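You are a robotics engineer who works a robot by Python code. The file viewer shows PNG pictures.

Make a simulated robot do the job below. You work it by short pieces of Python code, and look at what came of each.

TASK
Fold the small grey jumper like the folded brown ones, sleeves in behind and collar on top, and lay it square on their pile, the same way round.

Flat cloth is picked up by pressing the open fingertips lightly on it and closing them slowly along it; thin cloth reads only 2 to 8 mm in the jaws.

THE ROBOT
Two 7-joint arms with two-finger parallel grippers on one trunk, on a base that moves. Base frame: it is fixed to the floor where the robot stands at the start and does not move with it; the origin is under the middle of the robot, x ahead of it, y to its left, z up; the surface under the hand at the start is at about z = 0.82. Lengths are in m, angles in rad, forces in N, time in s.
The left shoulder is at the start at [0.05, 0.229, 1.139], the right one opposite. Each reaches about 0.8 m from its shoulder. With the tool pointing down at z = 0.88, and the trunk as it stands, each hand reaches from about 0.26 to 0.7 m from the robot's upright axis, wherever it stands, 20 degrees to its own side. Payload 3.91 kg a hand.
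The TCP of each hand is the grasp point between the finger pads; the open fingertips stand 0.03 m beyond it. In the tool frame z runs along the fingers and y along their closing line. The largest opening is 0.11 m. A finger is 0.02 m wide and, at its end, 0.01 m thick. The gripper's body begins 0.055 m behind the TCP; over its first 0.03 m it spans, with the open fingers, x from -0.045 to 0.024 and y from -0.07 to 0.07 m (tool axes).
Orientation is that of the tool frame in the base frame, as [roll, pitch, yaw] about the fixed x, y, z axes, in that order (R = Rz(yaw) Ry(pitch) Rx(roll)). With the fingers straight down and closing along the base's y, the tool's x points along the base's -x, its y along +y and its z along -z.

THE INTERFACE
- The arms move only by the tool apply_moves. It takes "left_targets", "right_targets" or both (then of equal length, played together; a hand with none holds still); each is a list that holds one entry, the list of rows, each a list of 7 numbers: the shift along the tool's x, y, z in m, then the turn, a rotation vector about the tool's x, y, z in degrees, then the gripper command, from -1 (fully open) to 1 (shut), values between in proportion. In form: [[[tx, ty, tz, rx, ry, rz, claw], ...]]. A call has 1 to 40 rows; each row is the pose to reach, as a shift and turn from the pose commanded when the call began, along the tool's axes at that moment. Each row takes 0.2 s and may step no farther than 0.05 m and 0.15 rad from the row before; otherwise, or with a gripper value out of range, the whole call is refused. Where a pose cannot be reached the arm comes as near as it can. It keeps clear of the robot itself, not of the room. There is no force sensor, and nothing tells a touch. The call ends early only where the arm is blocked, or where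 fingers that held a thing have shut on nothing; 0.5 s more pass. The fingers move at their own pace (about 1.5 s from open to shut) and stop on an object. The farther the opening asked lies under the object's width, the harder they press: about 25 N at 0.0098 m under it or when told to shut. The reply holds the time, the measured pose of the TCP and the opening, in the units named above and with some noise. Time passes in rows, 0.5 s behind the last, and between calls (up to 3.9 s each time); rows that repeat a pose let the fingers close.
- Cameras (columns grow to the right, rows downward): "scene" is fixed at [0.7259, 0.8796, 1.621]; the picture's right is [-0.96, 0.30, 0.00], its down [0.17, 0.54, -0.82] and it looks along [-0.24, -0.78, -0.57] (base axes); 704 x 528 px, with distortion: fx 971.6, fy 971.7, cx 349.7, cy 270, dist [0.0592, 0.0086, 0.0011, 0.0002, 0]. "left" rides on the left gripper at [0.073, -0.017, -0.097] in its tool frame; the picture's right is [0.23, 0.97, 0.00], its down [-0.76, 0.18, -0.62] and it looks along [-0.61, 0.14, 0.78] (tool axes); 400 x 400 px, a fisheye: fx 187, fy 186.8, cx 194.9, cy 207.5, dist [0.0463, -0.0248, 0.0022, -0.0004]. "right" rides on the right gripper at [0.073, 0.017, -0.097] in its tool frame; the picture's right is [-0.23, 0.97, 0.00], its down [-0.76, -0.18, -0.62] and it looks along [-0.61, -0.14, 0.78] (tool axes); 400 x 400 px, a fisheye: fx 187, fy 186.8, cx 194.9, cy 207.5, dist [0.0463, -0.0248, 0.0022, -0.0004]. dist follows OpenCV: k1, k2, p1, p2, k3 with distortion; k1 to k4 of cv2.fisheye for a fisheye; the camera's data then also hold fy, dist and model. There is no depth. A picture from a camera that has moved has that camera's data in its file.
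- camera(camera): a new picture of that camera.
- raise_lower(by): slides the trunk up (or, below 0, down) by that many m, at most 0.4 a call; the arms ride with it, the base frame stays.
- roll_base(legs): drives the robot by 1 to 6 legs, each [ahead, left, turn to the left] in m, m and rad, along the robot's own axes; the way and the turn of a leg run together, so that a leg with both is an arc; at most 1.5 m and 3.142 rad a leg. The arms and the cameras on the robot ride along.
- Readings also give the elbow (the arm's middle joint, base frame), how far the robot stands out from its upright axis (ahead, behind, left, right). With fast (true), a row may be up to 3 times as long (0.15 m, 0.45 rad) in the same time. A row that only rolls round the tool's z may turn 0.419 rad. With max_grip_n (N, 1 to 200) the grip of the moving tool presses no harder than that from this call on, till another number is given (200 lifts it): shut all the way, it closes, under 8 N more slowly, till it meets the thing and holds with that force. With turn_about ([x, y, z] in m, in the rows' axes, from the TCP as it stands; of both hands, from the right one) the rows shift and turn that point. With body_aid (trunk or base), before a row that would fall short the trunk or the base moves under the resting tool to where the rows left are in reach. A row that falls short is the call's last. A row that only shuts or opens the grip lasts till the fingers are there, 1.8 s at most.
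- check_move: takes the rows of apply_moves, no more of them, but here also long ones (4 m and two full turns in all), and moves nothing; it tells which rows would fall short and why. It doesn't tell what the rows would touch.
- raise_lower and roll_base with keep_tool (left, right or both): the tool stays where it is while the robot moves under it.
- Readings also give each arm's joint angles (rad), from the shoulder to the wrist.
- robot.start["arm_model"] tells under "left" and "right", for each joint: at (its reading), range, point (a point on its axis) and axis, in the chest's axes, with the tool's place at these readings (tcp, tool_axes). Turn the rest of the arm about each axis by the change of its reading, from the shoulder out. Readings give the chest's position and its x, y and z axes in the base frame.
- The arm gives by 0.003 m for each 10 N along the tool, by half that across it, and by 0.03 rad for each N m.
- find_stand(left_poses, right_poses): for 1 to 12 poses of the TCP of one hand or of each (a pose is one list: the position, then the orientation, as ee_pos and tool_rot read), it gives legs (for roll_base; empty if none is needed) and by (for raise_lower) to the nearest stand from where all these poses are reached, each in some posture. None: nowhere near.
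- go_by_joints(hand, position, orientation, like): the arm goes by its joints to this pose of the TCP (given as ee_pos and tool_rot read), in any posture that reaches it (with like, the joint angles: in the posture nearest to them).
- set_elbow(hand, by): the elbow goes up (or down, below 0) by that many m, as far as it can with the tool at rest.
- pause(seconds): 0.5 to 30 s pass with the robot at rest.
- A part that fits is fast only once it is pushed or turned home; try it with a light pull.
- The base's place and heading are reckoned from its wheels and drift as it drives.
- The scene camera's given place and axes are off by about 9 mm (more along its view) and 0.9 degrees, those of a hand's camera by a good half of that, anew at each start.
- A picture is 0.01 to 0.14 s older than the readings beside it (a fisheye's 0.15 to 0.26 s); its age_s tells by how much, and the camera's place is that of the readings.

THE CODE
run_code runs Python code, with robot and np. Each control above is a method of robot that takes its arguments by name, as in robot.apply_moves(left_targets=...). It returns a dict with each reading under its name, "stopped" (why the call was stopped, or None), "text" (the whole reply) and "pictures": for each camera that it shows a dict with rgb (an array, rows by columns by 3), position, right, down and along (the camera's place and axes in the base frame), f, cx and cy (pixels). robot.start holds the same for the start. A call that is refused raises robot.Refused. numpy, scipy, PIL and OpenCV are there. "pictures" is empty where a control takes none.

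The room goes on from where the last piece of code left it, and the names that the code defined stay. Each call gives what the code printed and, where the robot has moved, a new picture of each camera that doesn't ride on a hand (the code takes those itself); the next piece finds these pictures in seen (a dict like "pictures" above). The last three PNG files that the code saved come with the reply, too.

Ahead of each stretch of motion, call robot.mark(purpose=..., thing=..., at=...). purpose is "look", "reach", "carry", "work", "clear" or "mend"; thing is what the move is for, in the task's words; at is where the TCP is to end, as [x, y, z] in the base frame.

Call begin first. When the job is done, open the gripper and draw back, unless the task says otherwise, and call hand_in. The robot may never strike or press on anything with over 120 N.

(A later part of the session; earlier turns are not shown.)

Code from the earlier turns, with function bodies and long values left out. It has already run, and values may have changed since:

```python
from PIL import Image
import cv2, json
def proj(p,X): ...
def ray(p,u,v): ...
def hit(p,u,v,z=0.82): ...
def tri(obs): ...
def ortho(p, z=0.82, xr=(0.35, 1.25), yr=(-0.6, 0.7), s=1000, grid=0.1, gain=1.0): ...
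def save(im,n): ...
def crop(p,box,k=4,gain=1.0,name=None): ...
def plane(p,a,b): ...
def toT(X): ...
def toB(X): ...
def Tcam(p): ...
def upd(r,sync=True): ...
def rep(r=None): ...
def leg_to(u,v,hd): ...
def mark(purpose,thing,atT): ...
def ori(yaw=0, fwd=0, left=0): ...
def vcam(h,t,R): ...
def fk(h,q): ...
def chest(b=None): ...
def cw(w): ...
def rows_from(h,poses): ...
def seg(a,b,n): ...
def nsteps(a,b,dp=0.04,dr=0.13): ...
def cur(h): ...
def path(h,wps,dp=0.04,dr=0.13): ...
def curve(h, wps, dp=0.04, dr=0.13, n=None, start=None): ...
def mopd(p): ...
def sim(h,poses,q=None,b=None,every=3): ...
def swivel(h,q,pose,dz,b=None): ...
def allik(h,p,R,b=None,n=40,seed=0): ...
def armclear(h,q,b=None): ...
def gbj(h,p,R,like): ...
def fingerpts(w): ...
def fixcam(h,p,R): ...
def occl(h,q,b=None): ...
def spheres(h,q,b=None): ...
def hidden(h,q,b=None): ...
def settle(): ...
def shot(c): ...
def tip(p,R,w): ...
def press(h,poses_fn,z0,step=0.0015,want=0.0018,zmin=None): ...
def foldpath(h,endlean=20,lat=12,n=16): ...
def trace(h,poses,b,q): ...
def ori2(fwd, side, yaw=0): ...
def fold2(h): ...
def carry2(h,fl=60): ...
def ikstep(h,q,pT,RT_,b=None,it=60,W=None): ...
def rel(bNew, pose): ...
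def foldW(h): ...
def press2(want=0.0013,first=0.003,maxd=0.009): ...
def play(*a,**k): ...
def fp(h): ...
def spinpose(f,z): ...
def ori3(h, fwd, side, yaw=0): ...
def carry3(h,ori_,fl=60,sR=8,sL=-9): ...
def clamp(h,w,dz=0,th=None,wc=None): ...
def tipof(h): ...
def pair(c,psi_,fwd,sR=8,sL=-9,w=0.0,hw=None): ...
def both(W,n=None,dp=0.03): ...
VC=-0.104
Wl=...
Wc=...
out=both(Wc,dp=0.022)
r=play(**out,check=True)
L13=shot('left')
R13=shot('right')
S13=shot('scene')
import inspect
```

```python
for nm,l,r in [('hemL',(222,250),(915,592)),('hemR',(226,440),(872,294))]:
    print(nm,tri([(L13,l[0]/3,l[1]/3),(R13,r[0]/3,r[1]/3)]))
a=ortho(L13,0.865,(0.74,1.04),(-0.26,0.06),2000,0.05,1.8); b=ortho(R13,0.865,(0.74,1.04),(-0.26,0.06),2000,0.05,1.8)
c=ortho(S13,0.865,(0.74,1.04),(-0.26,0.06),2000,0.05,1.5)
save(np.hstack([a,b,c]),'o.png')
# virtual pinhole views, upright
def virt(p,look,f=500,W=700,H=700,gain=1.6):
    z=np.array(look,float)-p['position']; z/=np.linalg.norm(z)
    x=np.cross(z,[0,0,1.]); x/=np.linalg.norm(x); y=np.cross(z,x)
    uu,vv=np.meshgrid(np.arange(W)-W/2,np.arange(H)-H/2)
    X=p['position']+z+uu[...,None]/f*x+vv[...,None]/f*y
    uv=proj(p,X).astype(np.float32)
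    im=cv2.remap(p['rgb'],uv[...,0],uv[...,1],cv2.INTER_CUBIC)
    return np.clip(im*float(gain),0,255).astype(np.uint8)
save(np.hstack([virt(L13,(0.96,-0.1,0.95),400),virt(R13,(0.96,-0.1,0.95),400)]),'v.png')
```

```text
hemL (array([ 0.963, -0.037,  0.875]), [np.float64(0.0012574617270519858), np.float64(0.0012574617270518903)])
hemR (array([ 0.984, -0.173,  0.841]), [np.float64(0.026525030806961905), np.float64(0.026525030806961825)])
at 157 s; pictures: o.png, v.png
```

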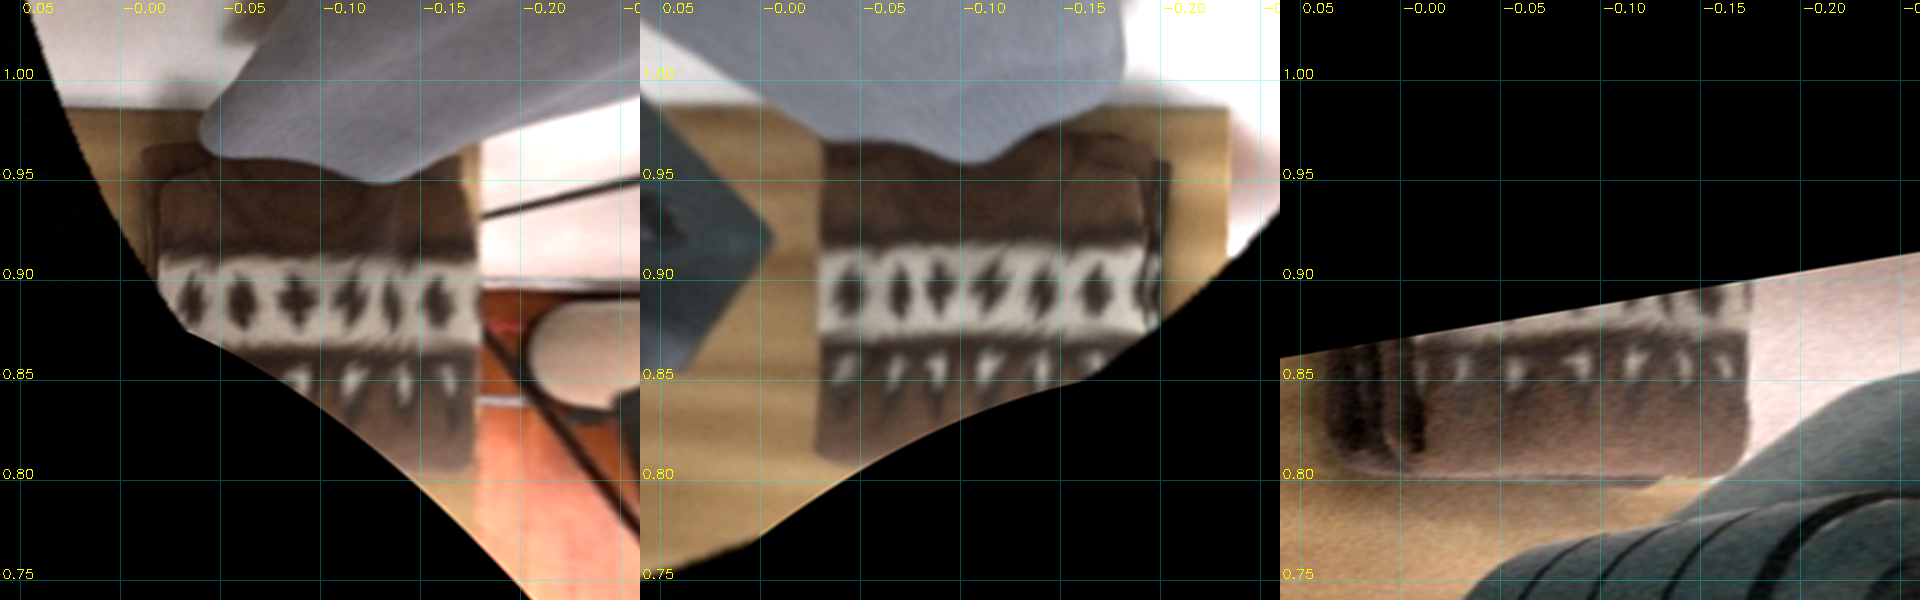

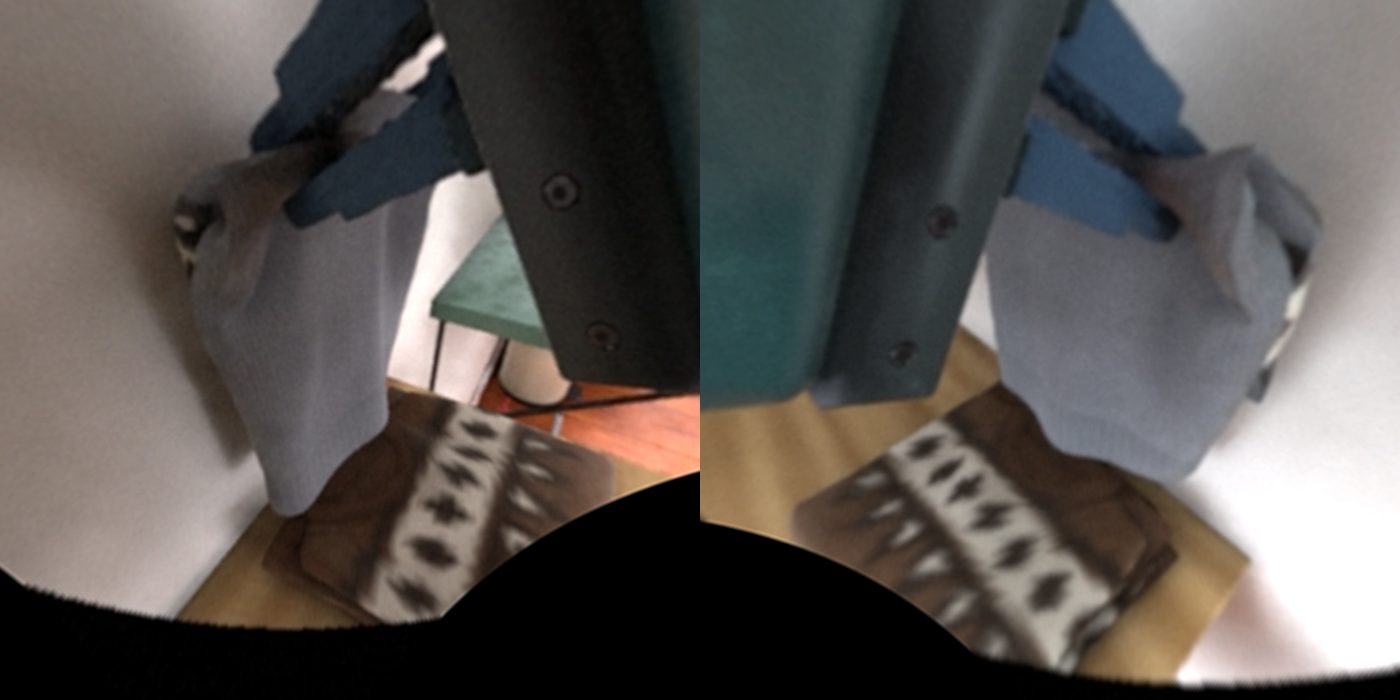

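```python
W1=[pair([0.974,VC,1.045],0,62,-1,-21),pair([0.972,VC,1.031],0,62,-1,-21),pair([0.952,VC,1.02],0,59,-1,-21),pair([0.925,VC,1.004],0,55,0,-20)]
out=both(W1,dp=0.015)
for h in out:
    print(h,len(out[h])); 
    for p in out[h]: print('  ',np.round(p[0]+0.03*p[1][:,2],3))
    sim(h,out[h],every=2)
r=play(**out,check=True)
print(r['text'][:1500])
```

```text
left 6
   [ 0.97  -0.057  1.045]
   [ 0.97  -0.057  1.033]
   [ 0.96  -0.057  1.024]
   [ 0.947 -0.057  1.018]
   [ 0.934 -0.057  1.011]
   [ 0.922 -0.057  1.003]
0 [ 0.946 -0.046  1.059] e 0.0 0.0 elb [0.642 0.283 1.147] mop 0.708 wr [0.79  0.022 1.143] [ 1.6  -0.05 -1.62  0.72  0.7  -0.81 -0.27]
2 [ 0.936 -0.046  1.038] e 0.0 0.0 elb [0.644 0.289 1.138] mop 0.715 wr [0.781 0.022 1.125] [ 1.57 -0.03 -1.64  0.78  0.67 -0.83 -0.21]
4 [ 0.911 -0.046  1.026] e 0.0 0.0 elb [0.649 0.298 1.137] mop 0.725 wr [0.762 0.02  1.123] [ 1.57  0.   -1.63  0.9   0.69 -0.92 -0.17]
5 [ 0.899 -0.047  1.019] e 0.0 0.0 elb [0.65  0.3   1.136] mop 0.727 wr [0.753 0.018 1.122] [ 1.56  0.01 -1.63  0.95  0.7  -0.96 -0.15]
right 6
   [ 0.976 -0.151  1.047]
   [ 0.976 -0.151  1.035]
   [ 0.966 -0.151  1.026]
   [ 0.953 -0.151  1.02 ]
   [ 0.94  -0.151  1.013]
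   [ 0.928 -0.151  1.005]
0 [ 0.95  -0.15   1.062] e 0.0 0.0 elb [ 0.484 -0.147  1.126] mop 0.251 wr [ 0.783 -0.147  1.152] [ 1.51  0.18 -1.29  0.61 -1.96  0.61  1.71]
2 [ 0.94  -0.15   1.041] e 0.0 0.0 elb [ 0.475 -0.161  1.115] mop 0.234 wr [ 0.775 -0.147  1.134] [ 1.47  0.23 -1.31  0.72 -2.01  0.61  1.79]
4 [ 0.915 -0.151  1.029] e 0.0 0.0 elb [ 0.459 -0.186  1.111] mop 0.204 wr [ 0.756 -0.149  1.133] [ 1.46  0.33 -1.33  0.89 -2.04  0.69  1.88]
5 [ 0.903 -0.151  1.022] e 0.0 0.0 elb [ 0.451 -0.196  1.109] mop 0.193 wr [ 0.748 -0.151  1.131] [ 1.45  0.37 -1.34  0.95 -2.04  0.73  1.9 ]
every row is in reach
every row is in reach
at 157 s; pictures: scene
```

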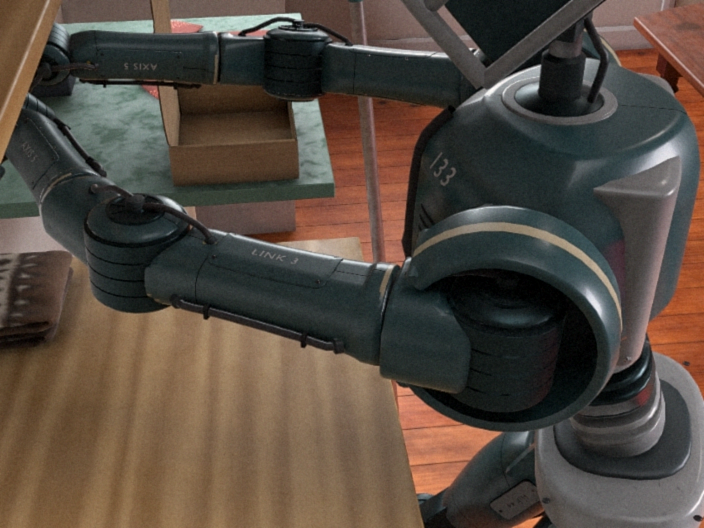

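```python
W2=[pair([0.88,VC,0.96],0,47,1,-18),pair([0.845,VC,0.915],0,41,2,-16),pair([0.825,VC,0.888],0,38,2,-16)]
out=both(W1+W2,dp=0.02)
for h in out:
    print(h,len(out[h])); sim(h,out[h],every=2)
```

```text
left 12
0 [ 0.946 -0.046  1.055] e 0.0 0.0 elb [0.642 0.284 1.144] mop 0.709 wr [0.79  0.022 1.138] [ 1.59 -0.05 -1.63  0.72  0.68 -0.81 -0.25]
2 [ 0.921 -0.046  1.031] e 0.0 0.0 elb [0.648 0.296 1.138] mop 0.722 wr [0.77  0.021 1.124] [ 1.57 -0.01 -1.63  0.86  0.68 -0.89 -0.18]
4 [ 0.889 -0.047  1.012] e 0.0 0.0 elb [0.65  0.301 1.134] mop 0.728 wr [0.746 0.017 1.119] [ 1.56  0.01 -1.62  0.98  0.71 -0.99 -0.13]
6 [ 0.862 -0.048  0.985] e 0.0 0.0 elb [0.65  0.302 1.125] mop 0.728 wr [0.728 0.012 1.105] [ 1.53  0.01 -1.62  1.04  0.75 -1.06 -0.09]
8 [ 0.838 -0.048  0.956] e 0.0 0.0 elb [0.648 0.299 1.113] mop 0.725 wr [0.712 0.007 1.087] [ 1.49  0.01 -1.62  1.07  0.77 -1.11 -0.06]
10 [ 0.815 -0.049  0.925] e 0.0 0.0 elb [0.646 0.298 1.099] mop 0.723 wr [0.698 0.004 1.066] [ 1.45 -0.   -1.63  1.1   0.79 -1.14 -0.02]
11 [ 0.804 -0.049  0.91 ] e 0.0 0.0 elb [0.645 0.298 1.092] mop 0.723 wr [0.692 0.004 1.054] [ 1.42 -0.   -1.63  1.11  0.79 -1.14  0.  ]
right 12
0 [ 0.95  -0.15   1.058] e 0.0 0.0 elb [ 0.483 -0.148  1.123] mop 0.249 wr [ 0.783 -0.147  1.147] [ 1.5   0.18 -1.29  0.62 -1.97  0.59  1.72]
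2 [ 0.926 -0.15   1.035] e 0.0 0.0 elb [ 0.465 -0.177  1.112] mop 0.215 wr [ 0.764 -0.148  1.134] [ 1.47  0.29 -1.33  0.83 -2.04  0.66  1.86]
4 [ 0.894 -0.151  1.015] e 0.0 0.0 elb [ 0.446 -0.202  1.107] mop 0.184 wr [ 0.741 -0.152  1.128] [ 1.44  0.39 -1.35  1.   -2.03  0.76  1.91]
6 [ 0.867 -0.151  0.988] e 0.0 0.0 elb [ 0.432 -0.217  1.1  ] mop 0.165 wr [ 0.725 -0.154  1.114] [ 1.42  0.46 -1.36  1.11 -2.02  0.83  1.94]
8 [ 0.843 -0.152  0.959] e 0.0 0.0 elb [ 0.419 -0.228  1.091] mop 0.151 wr [ 0.712 -0.157  1.096] [ 1.38  0.51 -1.38  1.18 -2.    0.87  1.95]
10 [ 0.821 -0.152  0.928] e 0.0 0.0 elb [ 0.409 -0.236  1.082] mop 0.14 wr [ 0.699 -0.159  1.074] [ 1.35  0.55 -1.4   1.24 -1.99  0.89  1.96]
11 [ 0.81  -0.152  0.913] e 0.0 0.0 elb [ 0.403 -0.239  1.077] mop 0.136 wr [ 0.693 -0.159  1.062] [ 1.33  0.57 -1.41  1.27 -1.99  0.9   1.97]
at 157 s; pictures: none, as the robot has not moved
```

```python
mark('carry','small grey jumper',[0.90,VC,1.02])
out=both(W1,dp=0.015)
r=play(**out)
settle()
L14=shot('left'); R14=shot('right'); rep()
save(np.hstack([virt(L14,(0.95,-0.1,0.93),400),virt(R14,(0.95,-0.1,0.93),400)]),'v.png')
a=ortho(L14,0.868,(0.74,1.04),(-0.26,0.06),2000,0.05,1.8); b=ortho(R14,0.868,(0.74,1.04),(-0.26,0.06),2000,0.05,1.8)
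save(np.hstack([a,b]),'o.png')
Image.fromarray(np.hstack([np.array(crop(L14,(0,0,400,400),2,1.3)),np.array(crop(R14,(0,0,400,400),2,1.3))])).save('h.png')
```

```text
t 158.2 stopped None
left pos [ 0.899 -0.047  1.019] err mm [-0.3 -0.2 -0.4] rot err [-0.2  0.3  0.2] z-axis [ 0.77 -0.34 -0.54] w 0.0092 elbow [0.649 0.3   1.138] q [1.569, 0.007, -1.642, 0.942, 0.712, -0.958, -0.136]
right pos [ 0.903 -0.15   1.022] err mm [-0.5  0.6 -0.2] rot err [-0.1 -0.1  0.3] z-axis [ 0.82  0.   -0.57] w 0.0076 elbow [ 0.45  -0.196  1.108] q [1.447, 0.368, -1.337, 0.958, -2.04, 0.724, 1.892]
base [0.237 0.228] -20.0 chest z 1.1404 out [0.78, 0.3, 0.3, 0.39]
t 158.7 stopped None
left pos [ 0.898 -0.047  1.019] err mm [-0.4 -0.3 -0.5] rot err [-0.2  0.3  0.1] z-axis [ 0.77 -0.34 -0.54] w 0.0092 elbow [0.649 0.3   1.138] q [1.569, 0.007, -1.642, 0.942, 0.712, -0.956, -0.136]
right pos [ 0.903 -0.15   1.022] err mm [-0.1  0.6 -0.3] rot err [-0.1 -0.1  0.3] z-axis [ 0.82  0.   -0.57] w 0.0076 elbow [ 0.451 -0.195  1.109] q [1.447, 0.365, -1.335, 0.953, -2.037, 0.724, 1.888]
base [0.237 0.228] -20.0 chest z 1.1404 out [0.79, 0.3, 0.3, 0.39]
at 159 s; pictures: scene, v.png, o.png, h.png
```

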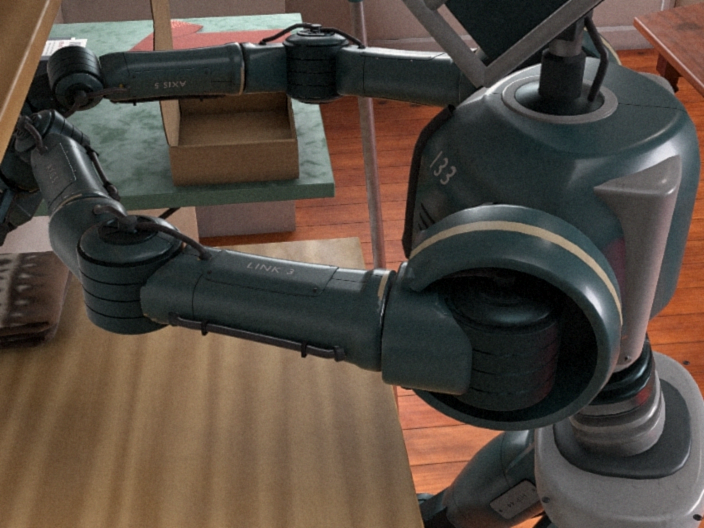

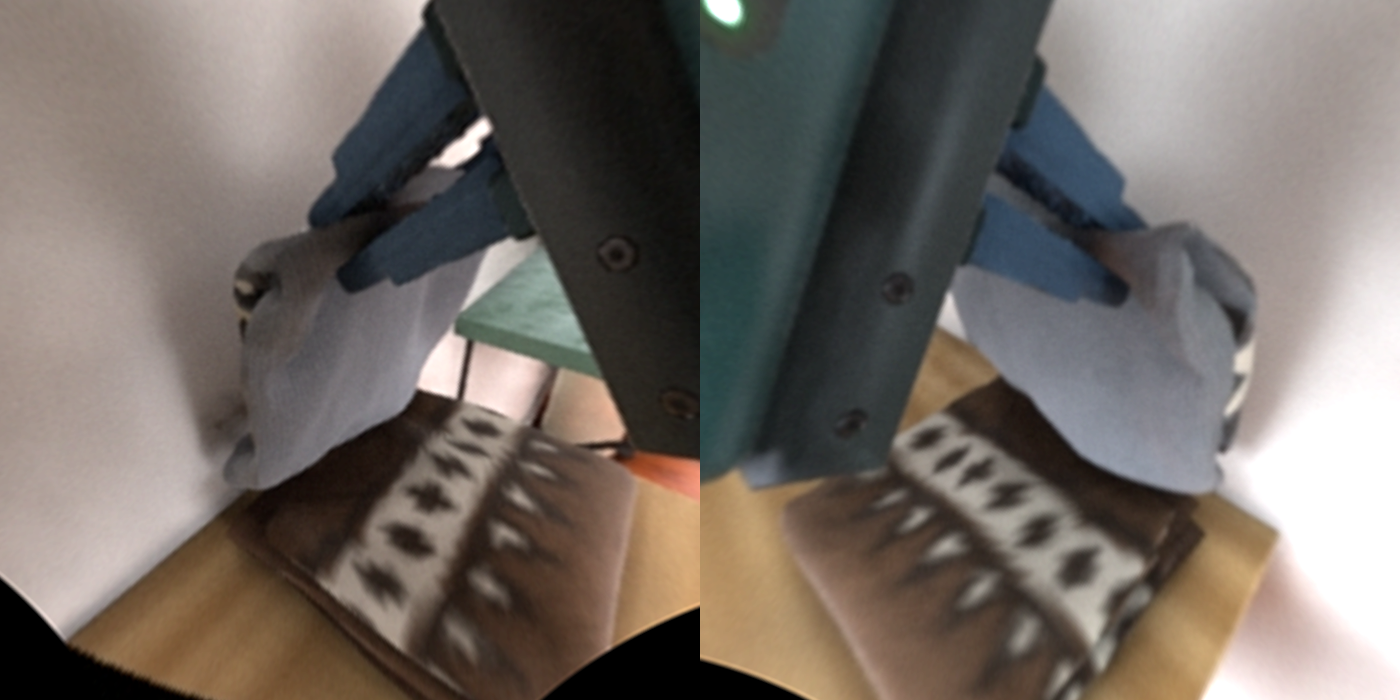

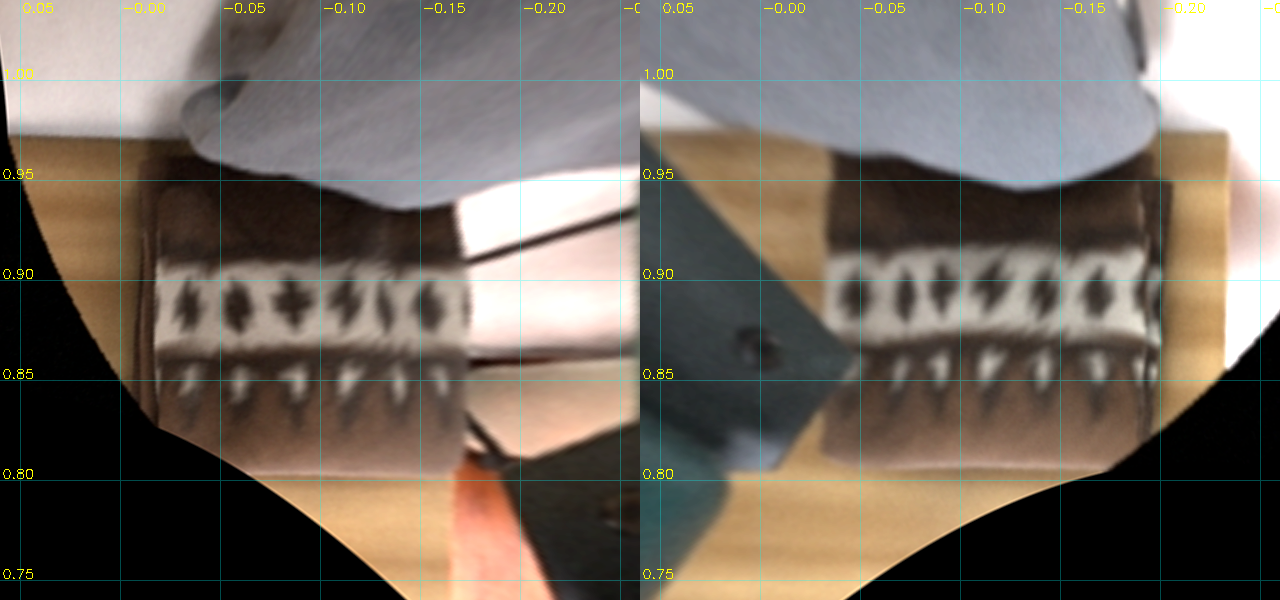

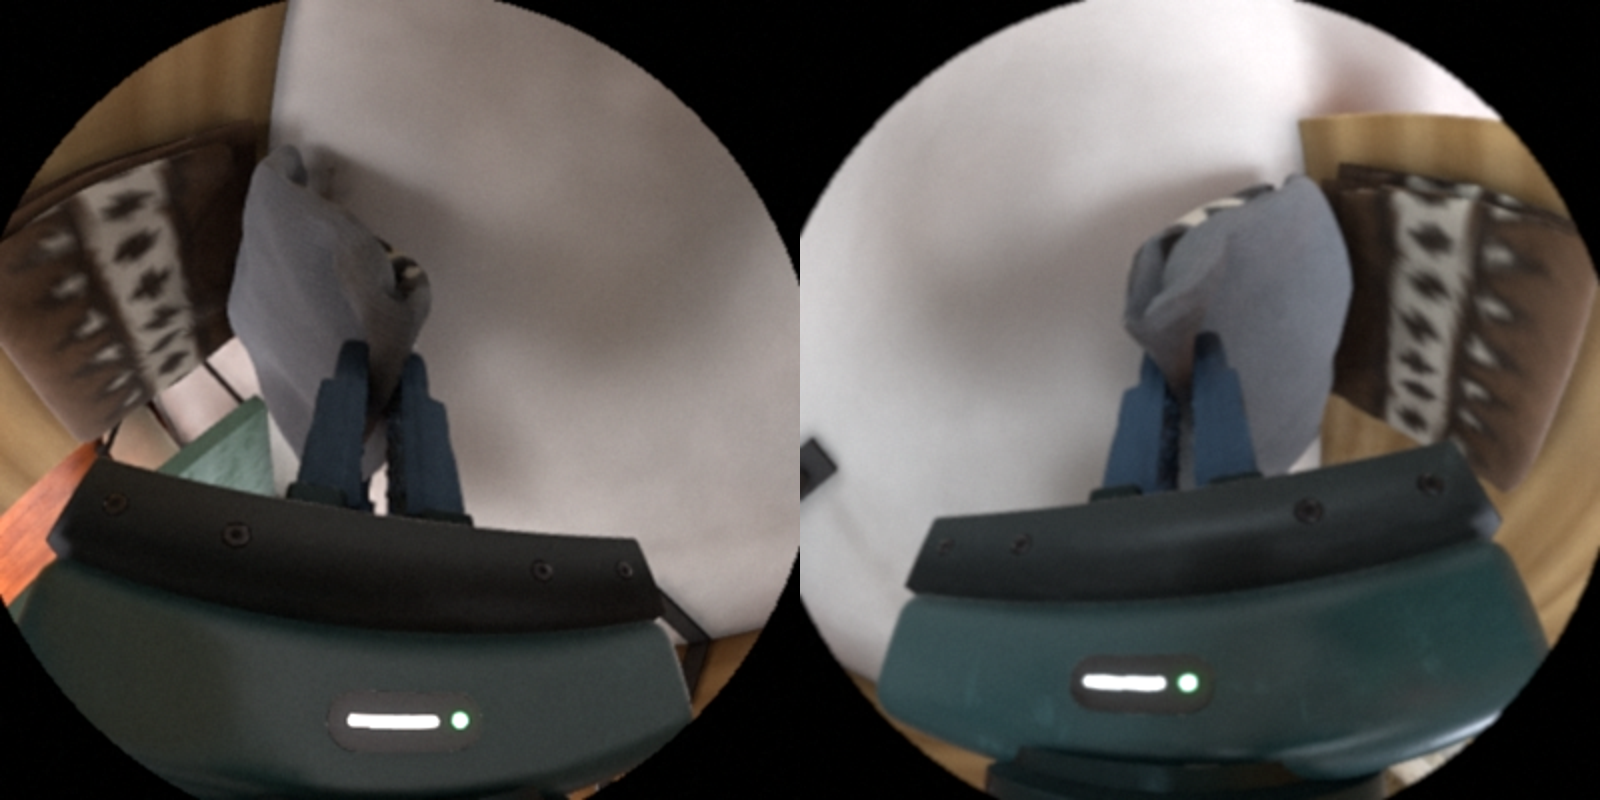

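```python
mark('carry','small grey jumper',[0.82,VC,0.94])
W2=[pair([0.882,VC,0.962],0,47,1,-18),pair([0.848,VC,0.92],0,42,2,-16)]
out=both(W2,dp=0.02)
r=play(**out)
settle()
L15=shot('left'); R15=shot('right'); S15=shot('scene'); rep()
save(np.hstack([virt(L15,(0.91,-0.1,0.88),400),virt(R15,(0.91,-0.1,0.88),400)]),'v.png')
a=ortho(L15,0.875,(0.74,1.04),(-0.26,0.06),2000,0.05,1.8); b=ortho(R15,0.875,(0.74,1.04),(-0.26,0.06),2000,0.05,1.8)
save(np.hstack([a,b]),'o.png')
Image.fromarray(np.hstack([np.array(crop(L15,(0,0,400,400),2,1.3)),np.array(crop(R15,(0,0,400,400),2,1.3))])).save('h.png')
```

```text
t 160.6 stopped None
left pos [ 0.825 -0.049  0.94 ] err mm [-0.7 -0.6 -0.1] rot err [-0.1 -0.2 -0.2] z-axis [ 0.65 -0.28 -0.71] w 0.0092 elbow [0.646 0.297 1.11 ] q [1.484, -0.003, -1.655, 1.087, 0.792, -1.122, -0.014]
right pos [ 0.831 -0.152  0.943] err mm [-0.1  0.3 -0.5] rot err [ 0.2 -0.  -0. ] z-axis [ 0.67  0.04 -0.74] w 0.0076 elbow [ 0.412 -0.232  1.084] q [1.354, 0.534, -1.374, 1.218, -1.997, 0.881, 1.951]
base [0.237 0.228] -20.0 chest z 1.1393 out [0.72, 0.3, 0.3, 0.44]
t 161.1 stopped None
left pos [ 0.825 -0.049  0.94 ] err mm [-0.5 -0.5 -0.1] rot err [-0.1 -0.2 -0.1] z-axis [ 0.65 -0.28 -0.71] w 0.0092 elbow [0.646 0.297 1.11 ] q [1.484, -0.003, -1.655, 1.087, 0.792, -1.122, -0.014]
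right pos [ 0.831 -0.152  0.943] err mm [-0.1  0.5 -0.2] rot err [ 0.2 -0.  -0. ] z-axis [ 0.67  0.04 -0.74] w 0.0076 elbow [ 0.412 -0.232  1.084] q [1.354, 0.534, -1.372, 1.218, -1.997, 0.883, 1.95]
base [0.237 0.228] -20.0 chest z 1.1393 out [0.72, 0.3, 0.3, 0.44]
at 161 s; pictures: scene, v.png, o.png, h.png
```

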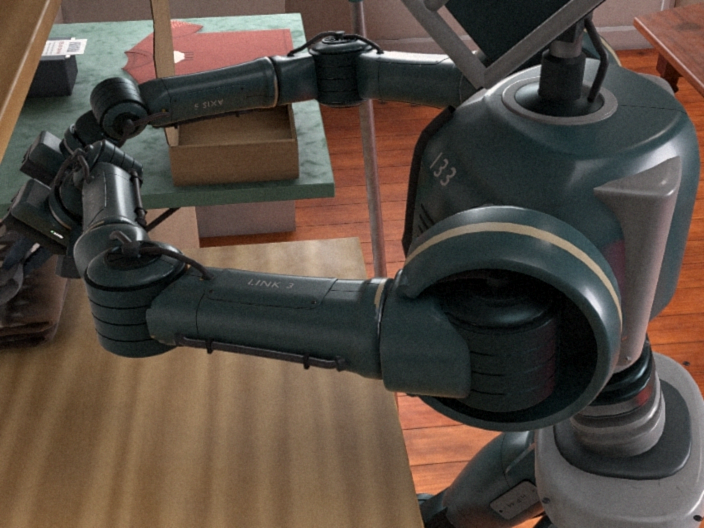

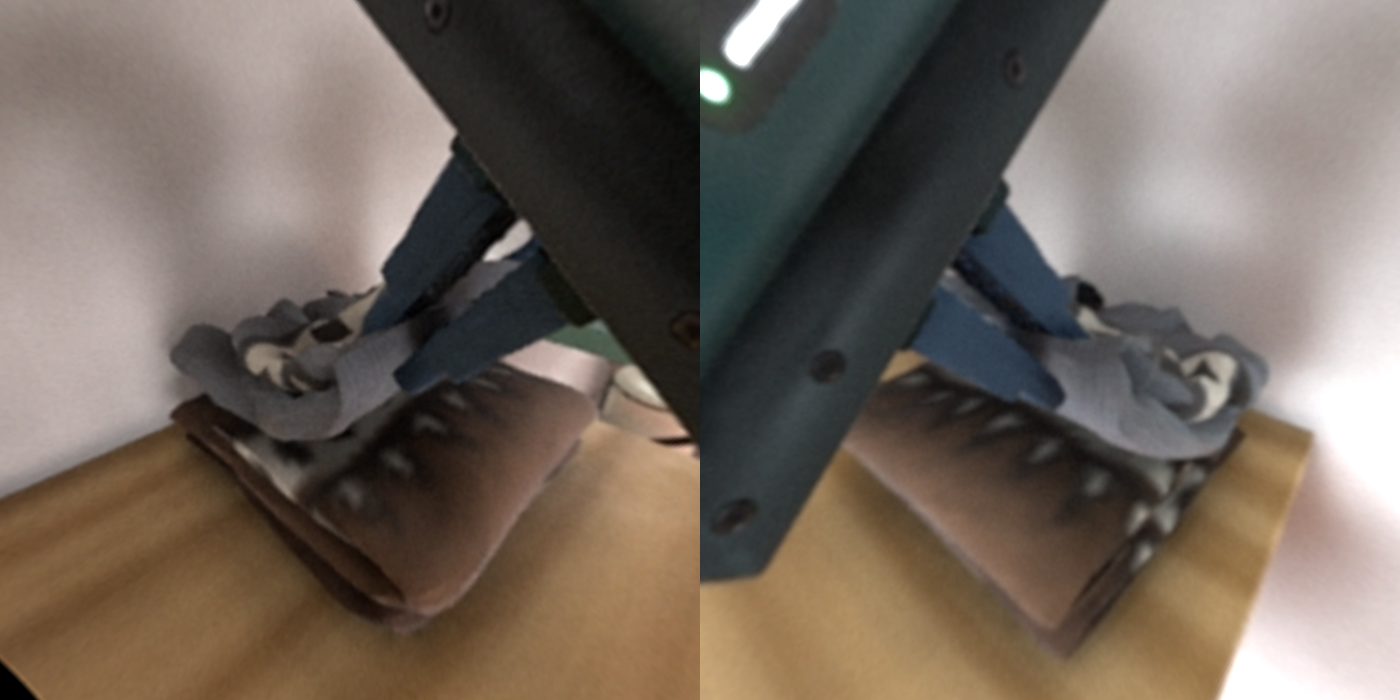

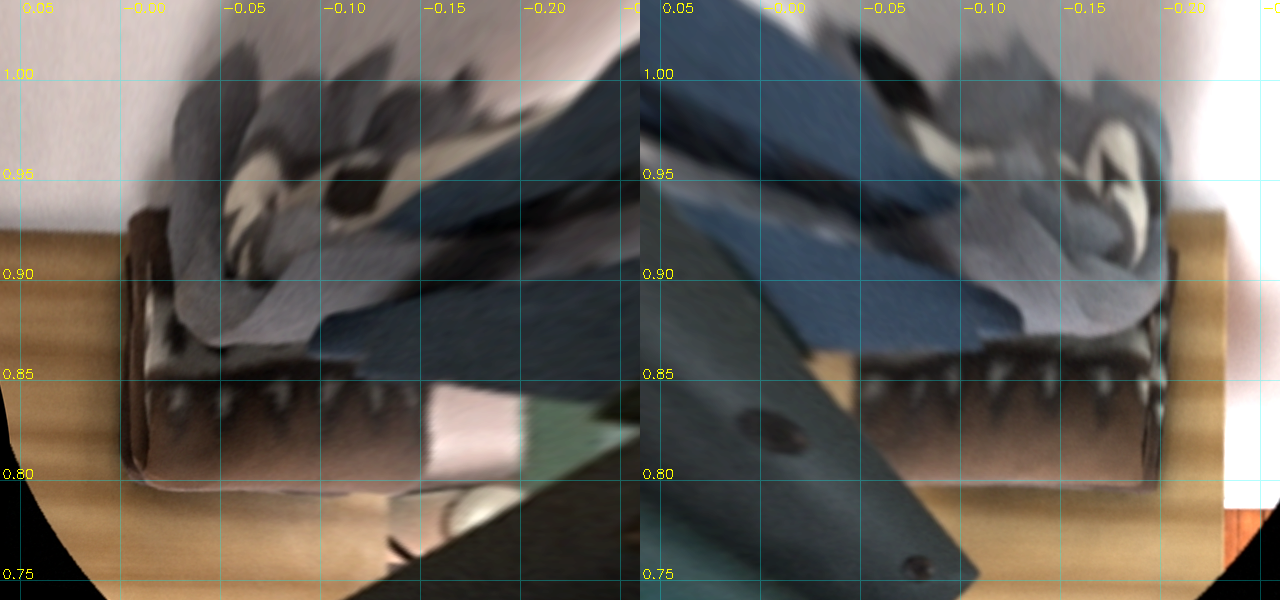

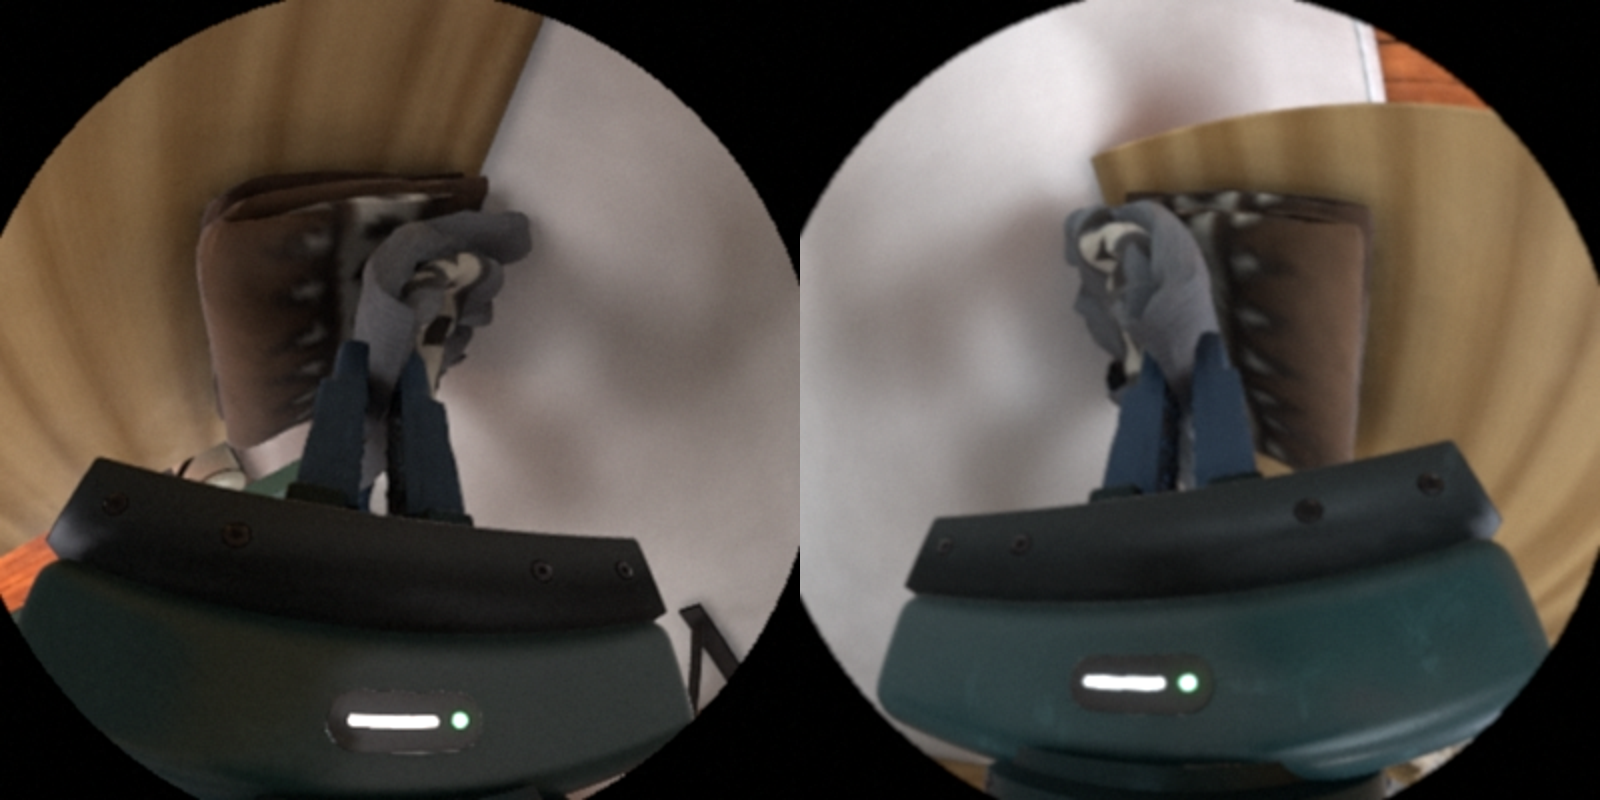

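```python
save(np.hstack([virt(L15,(0.93,-0.07,0.885),1300,900,700,2.2),virt(R15,(0.93,-0.14,0.885),1300,900,700,1.8)]),'v.png')
print(L15['position'],R15['position'])
for z in (0.865,0.875,0.885,0.895):
    print(z,'L hem tip',hit(L15,528/2,225/2,z),'R hem tip',hit(R15,(1066-800)/2,220/2,z))
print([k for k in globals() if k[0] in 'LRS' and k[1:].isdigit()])
```

```text
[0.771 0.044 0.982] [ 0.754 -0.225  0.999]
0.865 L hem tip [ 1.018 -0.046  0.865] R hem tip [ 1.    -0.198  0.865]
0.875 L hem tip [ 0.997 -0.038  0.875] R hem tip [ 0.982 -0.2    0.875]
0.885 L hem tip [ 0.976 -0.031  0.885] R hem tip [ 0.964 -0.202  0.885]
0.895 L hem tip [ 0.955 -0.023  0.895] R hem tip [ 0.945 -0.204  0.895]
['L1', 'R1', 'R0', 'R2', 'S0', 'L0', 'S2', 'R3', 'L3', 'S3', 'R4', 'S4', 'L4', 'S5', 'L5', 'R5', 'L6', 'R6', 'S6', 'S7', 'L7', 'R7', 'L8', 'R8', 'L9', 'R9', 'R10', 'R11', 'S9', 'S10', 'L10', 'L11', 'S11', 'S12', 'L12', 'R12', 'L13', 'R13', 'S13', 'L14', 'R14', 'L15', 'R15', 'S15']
at 161 s; pictures: v.png
```

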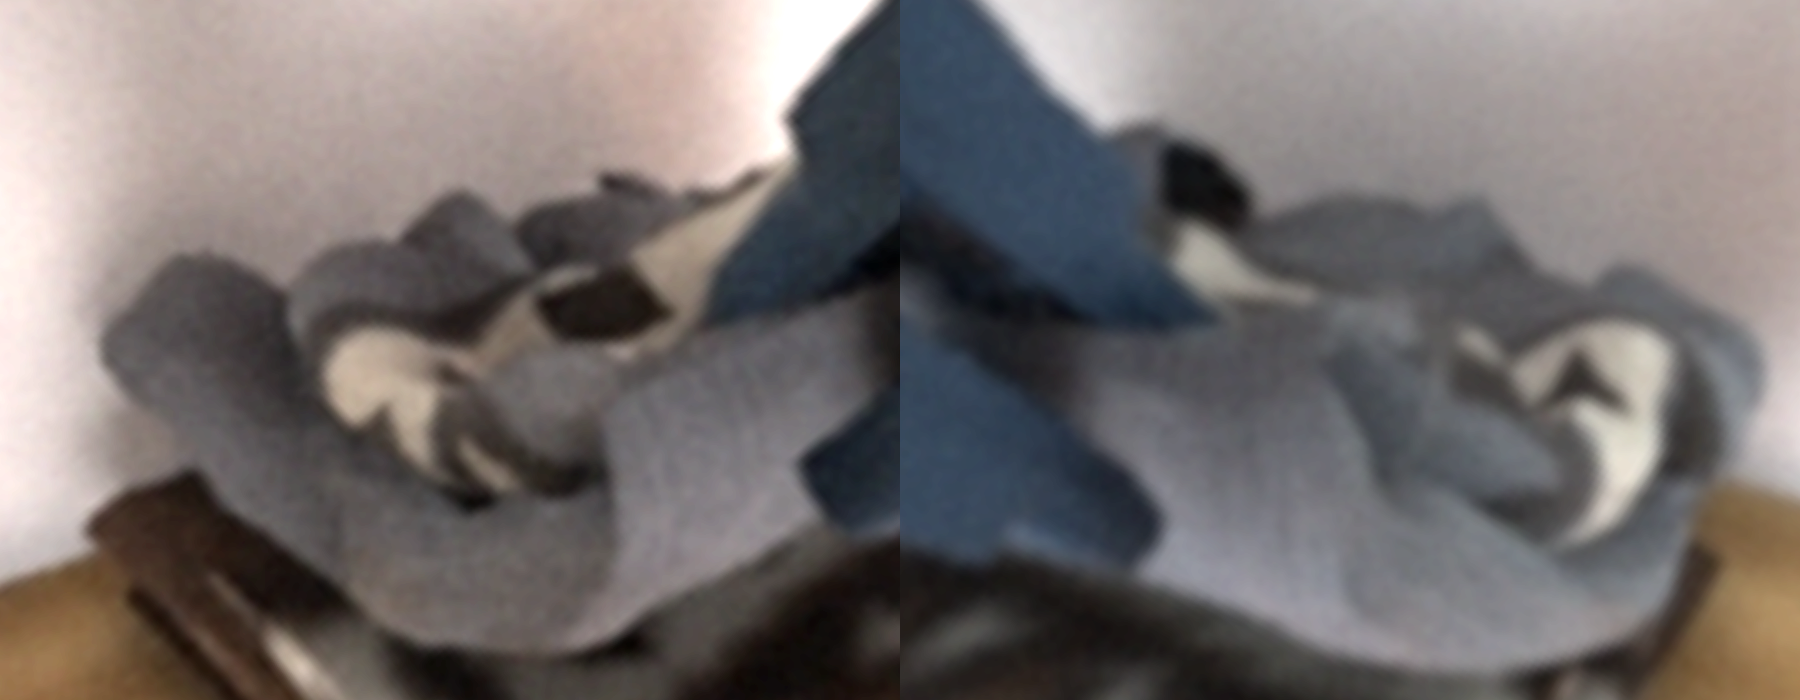

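```python
mark('carry','small grey jumper',[0.797,VC,0.912])
W3=[pair([0.828,VC,0.902],0,41,2,-16),pair([0.814,VC,0.889],0,41,2,-16)]
out=both(W3,dp=0.012)
for h in out: q=sim(h,out[h],every=0); print(h,armclear(h,q))
r=play(**out)
settle()
L16=shot('left'); R16=shot('right'); S16=shot('scene'); rep()
save(np.hstack([virt(L16,(0.89,-0.08,0.88),800,900,700,2.0),virt(R16,(0.89,-0.13,0.88),800,900,700,1.7)]),'v.png')
a=ortho(L16,0.875,(0.74,1.04),(-0.26,0.06),2000,0.05,1.8); b=ortho(R16,0.875,(0.74,1.04),(-0.26,0.06),2000,0.05,1.8)
save(np.hstack([a,b]),'o.png')
Image.fromarray(np.hstack([np.array(crop(L16,(0,0,400,400),2,1.3)),np.array(crop(R16,(0,0,400,400),2,1.3))])).save('h.png')
```

```text
left (np.float64(0.408), np.float64(0.173), np.float64(0.998), array([ 0.792, -0.049,  0.91 ]))
right (np.float64(0.04), np.float64(0.22), np.float64(1.001), array([ 0.797, -0.152,  0.913]))
t 162.4 stopped None
left pos [ 0.792 -0.049  0.91 ] err mm [-0.2 -0.4  0. ] rot err [-0.1 -0.2 -0.1] z-axis [ 0.63 -0.28 -0.72] w 0.0092 elbow [0.646 0.299 1.094] q [1.431, 0.003, -1.679, 1.187, 0.728, -1.162, 0.093]
right pos [ 0.796 -0.151  0.912] err mm [-1.   0.6 -0.2] rot err [ 0.3 -0.3  0.1] z-axis [ 0.66  0.04 -0.75] w 0.0076 elbow [ 0.385 -0.251  1.069] q [1.286, 0.634, -1.388, 1.377, -2.07, 0.859, 2.039]
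base [0.237 0.228] -20.0 chest z 1.1393 out [0.68, 0.3, 0.3, 0.46]
t 162.9 stopped None
left pos [ 0.792 -0.049  0.91 ] err mm [-0.3 -0.4  0.2] rot err [-0.2 -0.  -0.2] z-axis [ 0.63 -0.28 -0.72] w 0.0092 elbow [0.646 0.3   1.094] q [1.431, 0.003, -1.677, 1.187, 0.733, -1.161, 0.091]
right pos [ 0.796 -0.152  0.912] err mm [-1.   0.5 -0.1] rot err [ 0.3 -0.3  0.1] z-axis [ 0.66  0.04 -0.75] w 0.0076 elbow [ 0.385 -0.251  1.069] q [1.286, 0.634, -1.388, 1.377, -2.068, 0.86, 2.037]
base [0.237 0.228] -20.0 chest z 1.1393 out [0.68, 0.3, 0.3, 0.46]
at 163 s; pictures: scene, v.png, o.png, h.png
```

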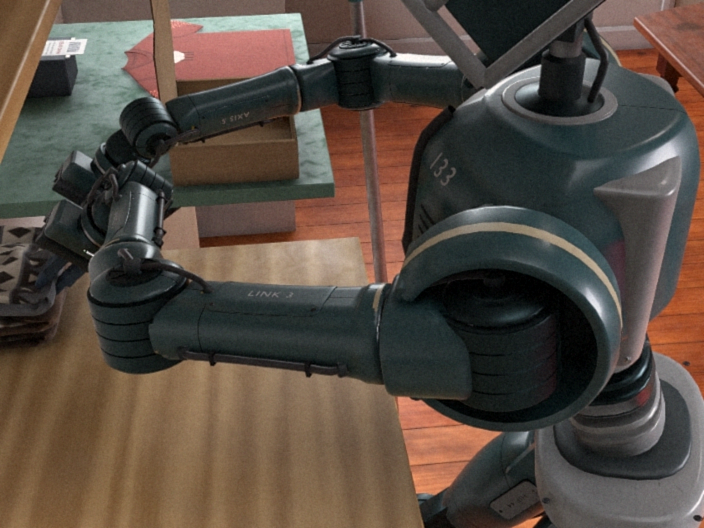

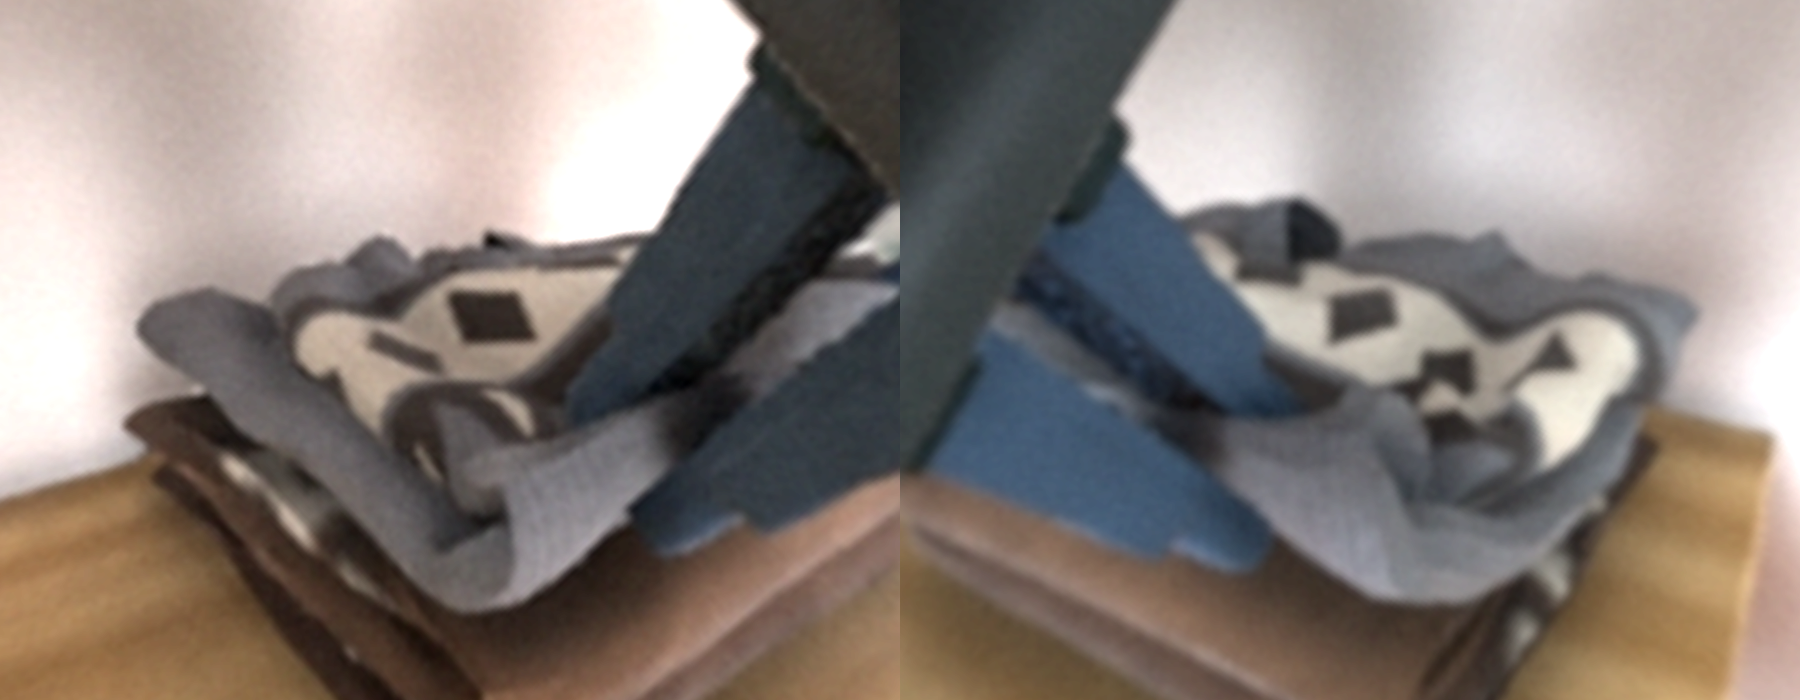

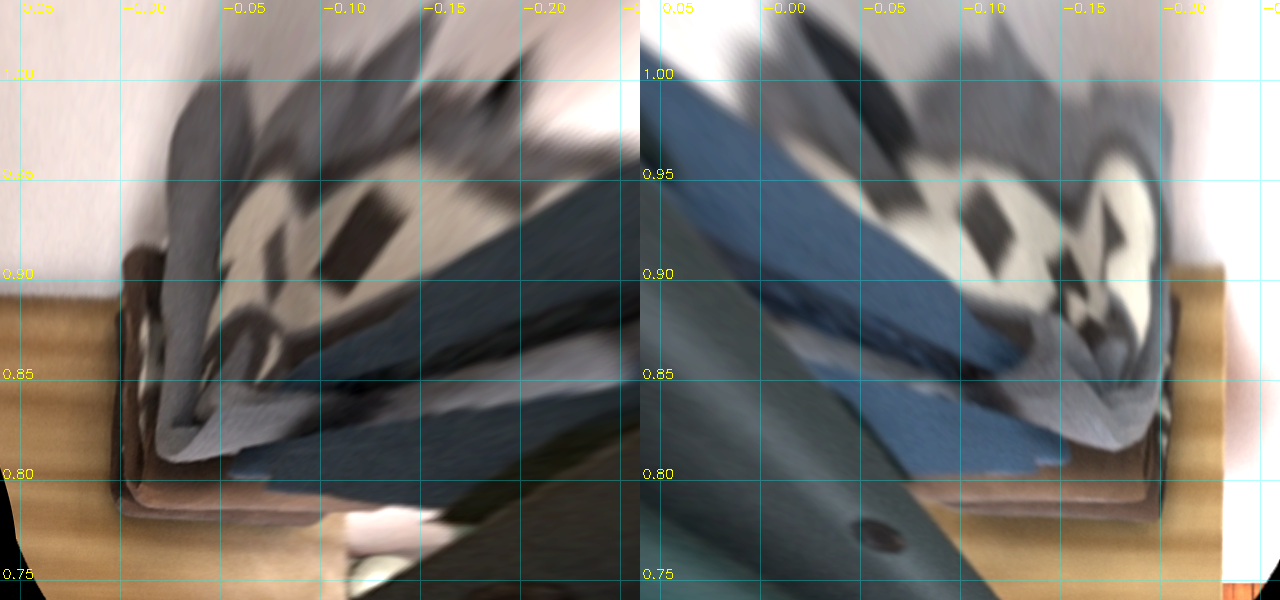

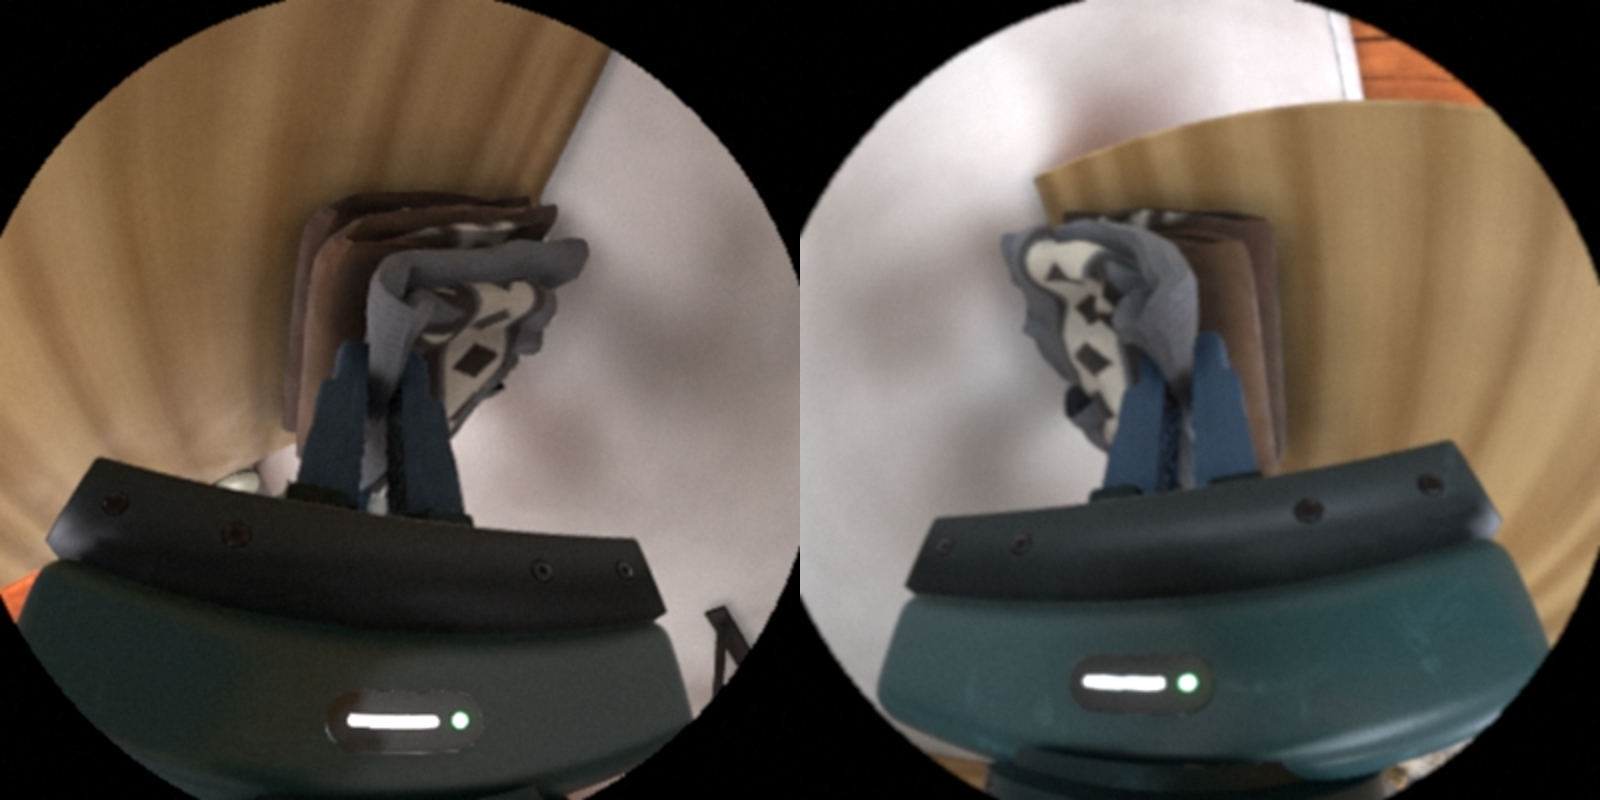

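```python
print('hemL',tri([(L15,528/2,225/2),(L16,587/2,247/2)]))
print('hemR',tri([(R15,266/2,218/2),(R16,203/2,238/2)]))
for z in (0.865,0.87,0.875,0.88,0.885):
    print(z,'L hem tip',hit(L16,587/2,247/2,z),'R hem tip',hit(R16,203/2,238/2,z))
print('pile far-left top corner',tri([(L15,487/2,179/2),(L16,556/2,207/2)]))
crop(S16,(0,190,140,370),6,2.0,'s.png')
Image.fromarray(np.hstack([np.array(crop(L16,(130,80,310,260),5,1.8)),np.array(crop(R16,(80,80,260,260),5,1.5))])).save('h.png')
print(L16['position'],R16['position'])
```

```text
hemL (array([ 1.012, -0.043,  0.867]), [np.float64(0.0011801669698203235), np.float64(0.0011801669698202875)])
hemR (array([ 0.982, -0.202,  0.875]), [np.float64(0.001159061416046657), np.float64(0.0011590614160466462)])
0.865 L hem tip [ 1.02  -0.044  0.865] R hem tip [ 1.008 -0.201  0.865]
0.87 L hem tip [ 1.004 -0.039  0.87 ] R hem tip [ 0.994 -0.202  0.87 ]
0.875 L hem tip [ 0.987 -0.034  0.875] R hem tip [ 0.98  -0.203  0.875]
0.88 L hem tip [ 0.971 -0.029  0.88 ] R hem tip [ 0.967 -0.205  0.88 ]
0.885 L hem tip [ 0.955 -0.024  0.885] R hem tip [ 0.953 -0.206  0.885]
pile far-left top corner (array([ 0.973, -0.019,  0.848]), [np.float64(0.0003263798548394376), np.float64(0.000326379854839406)])
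[0.738 0.044 0.953] [ 0.721 -0.226  0.97 ]
at 163 s; pictures: s.png, h.png
```

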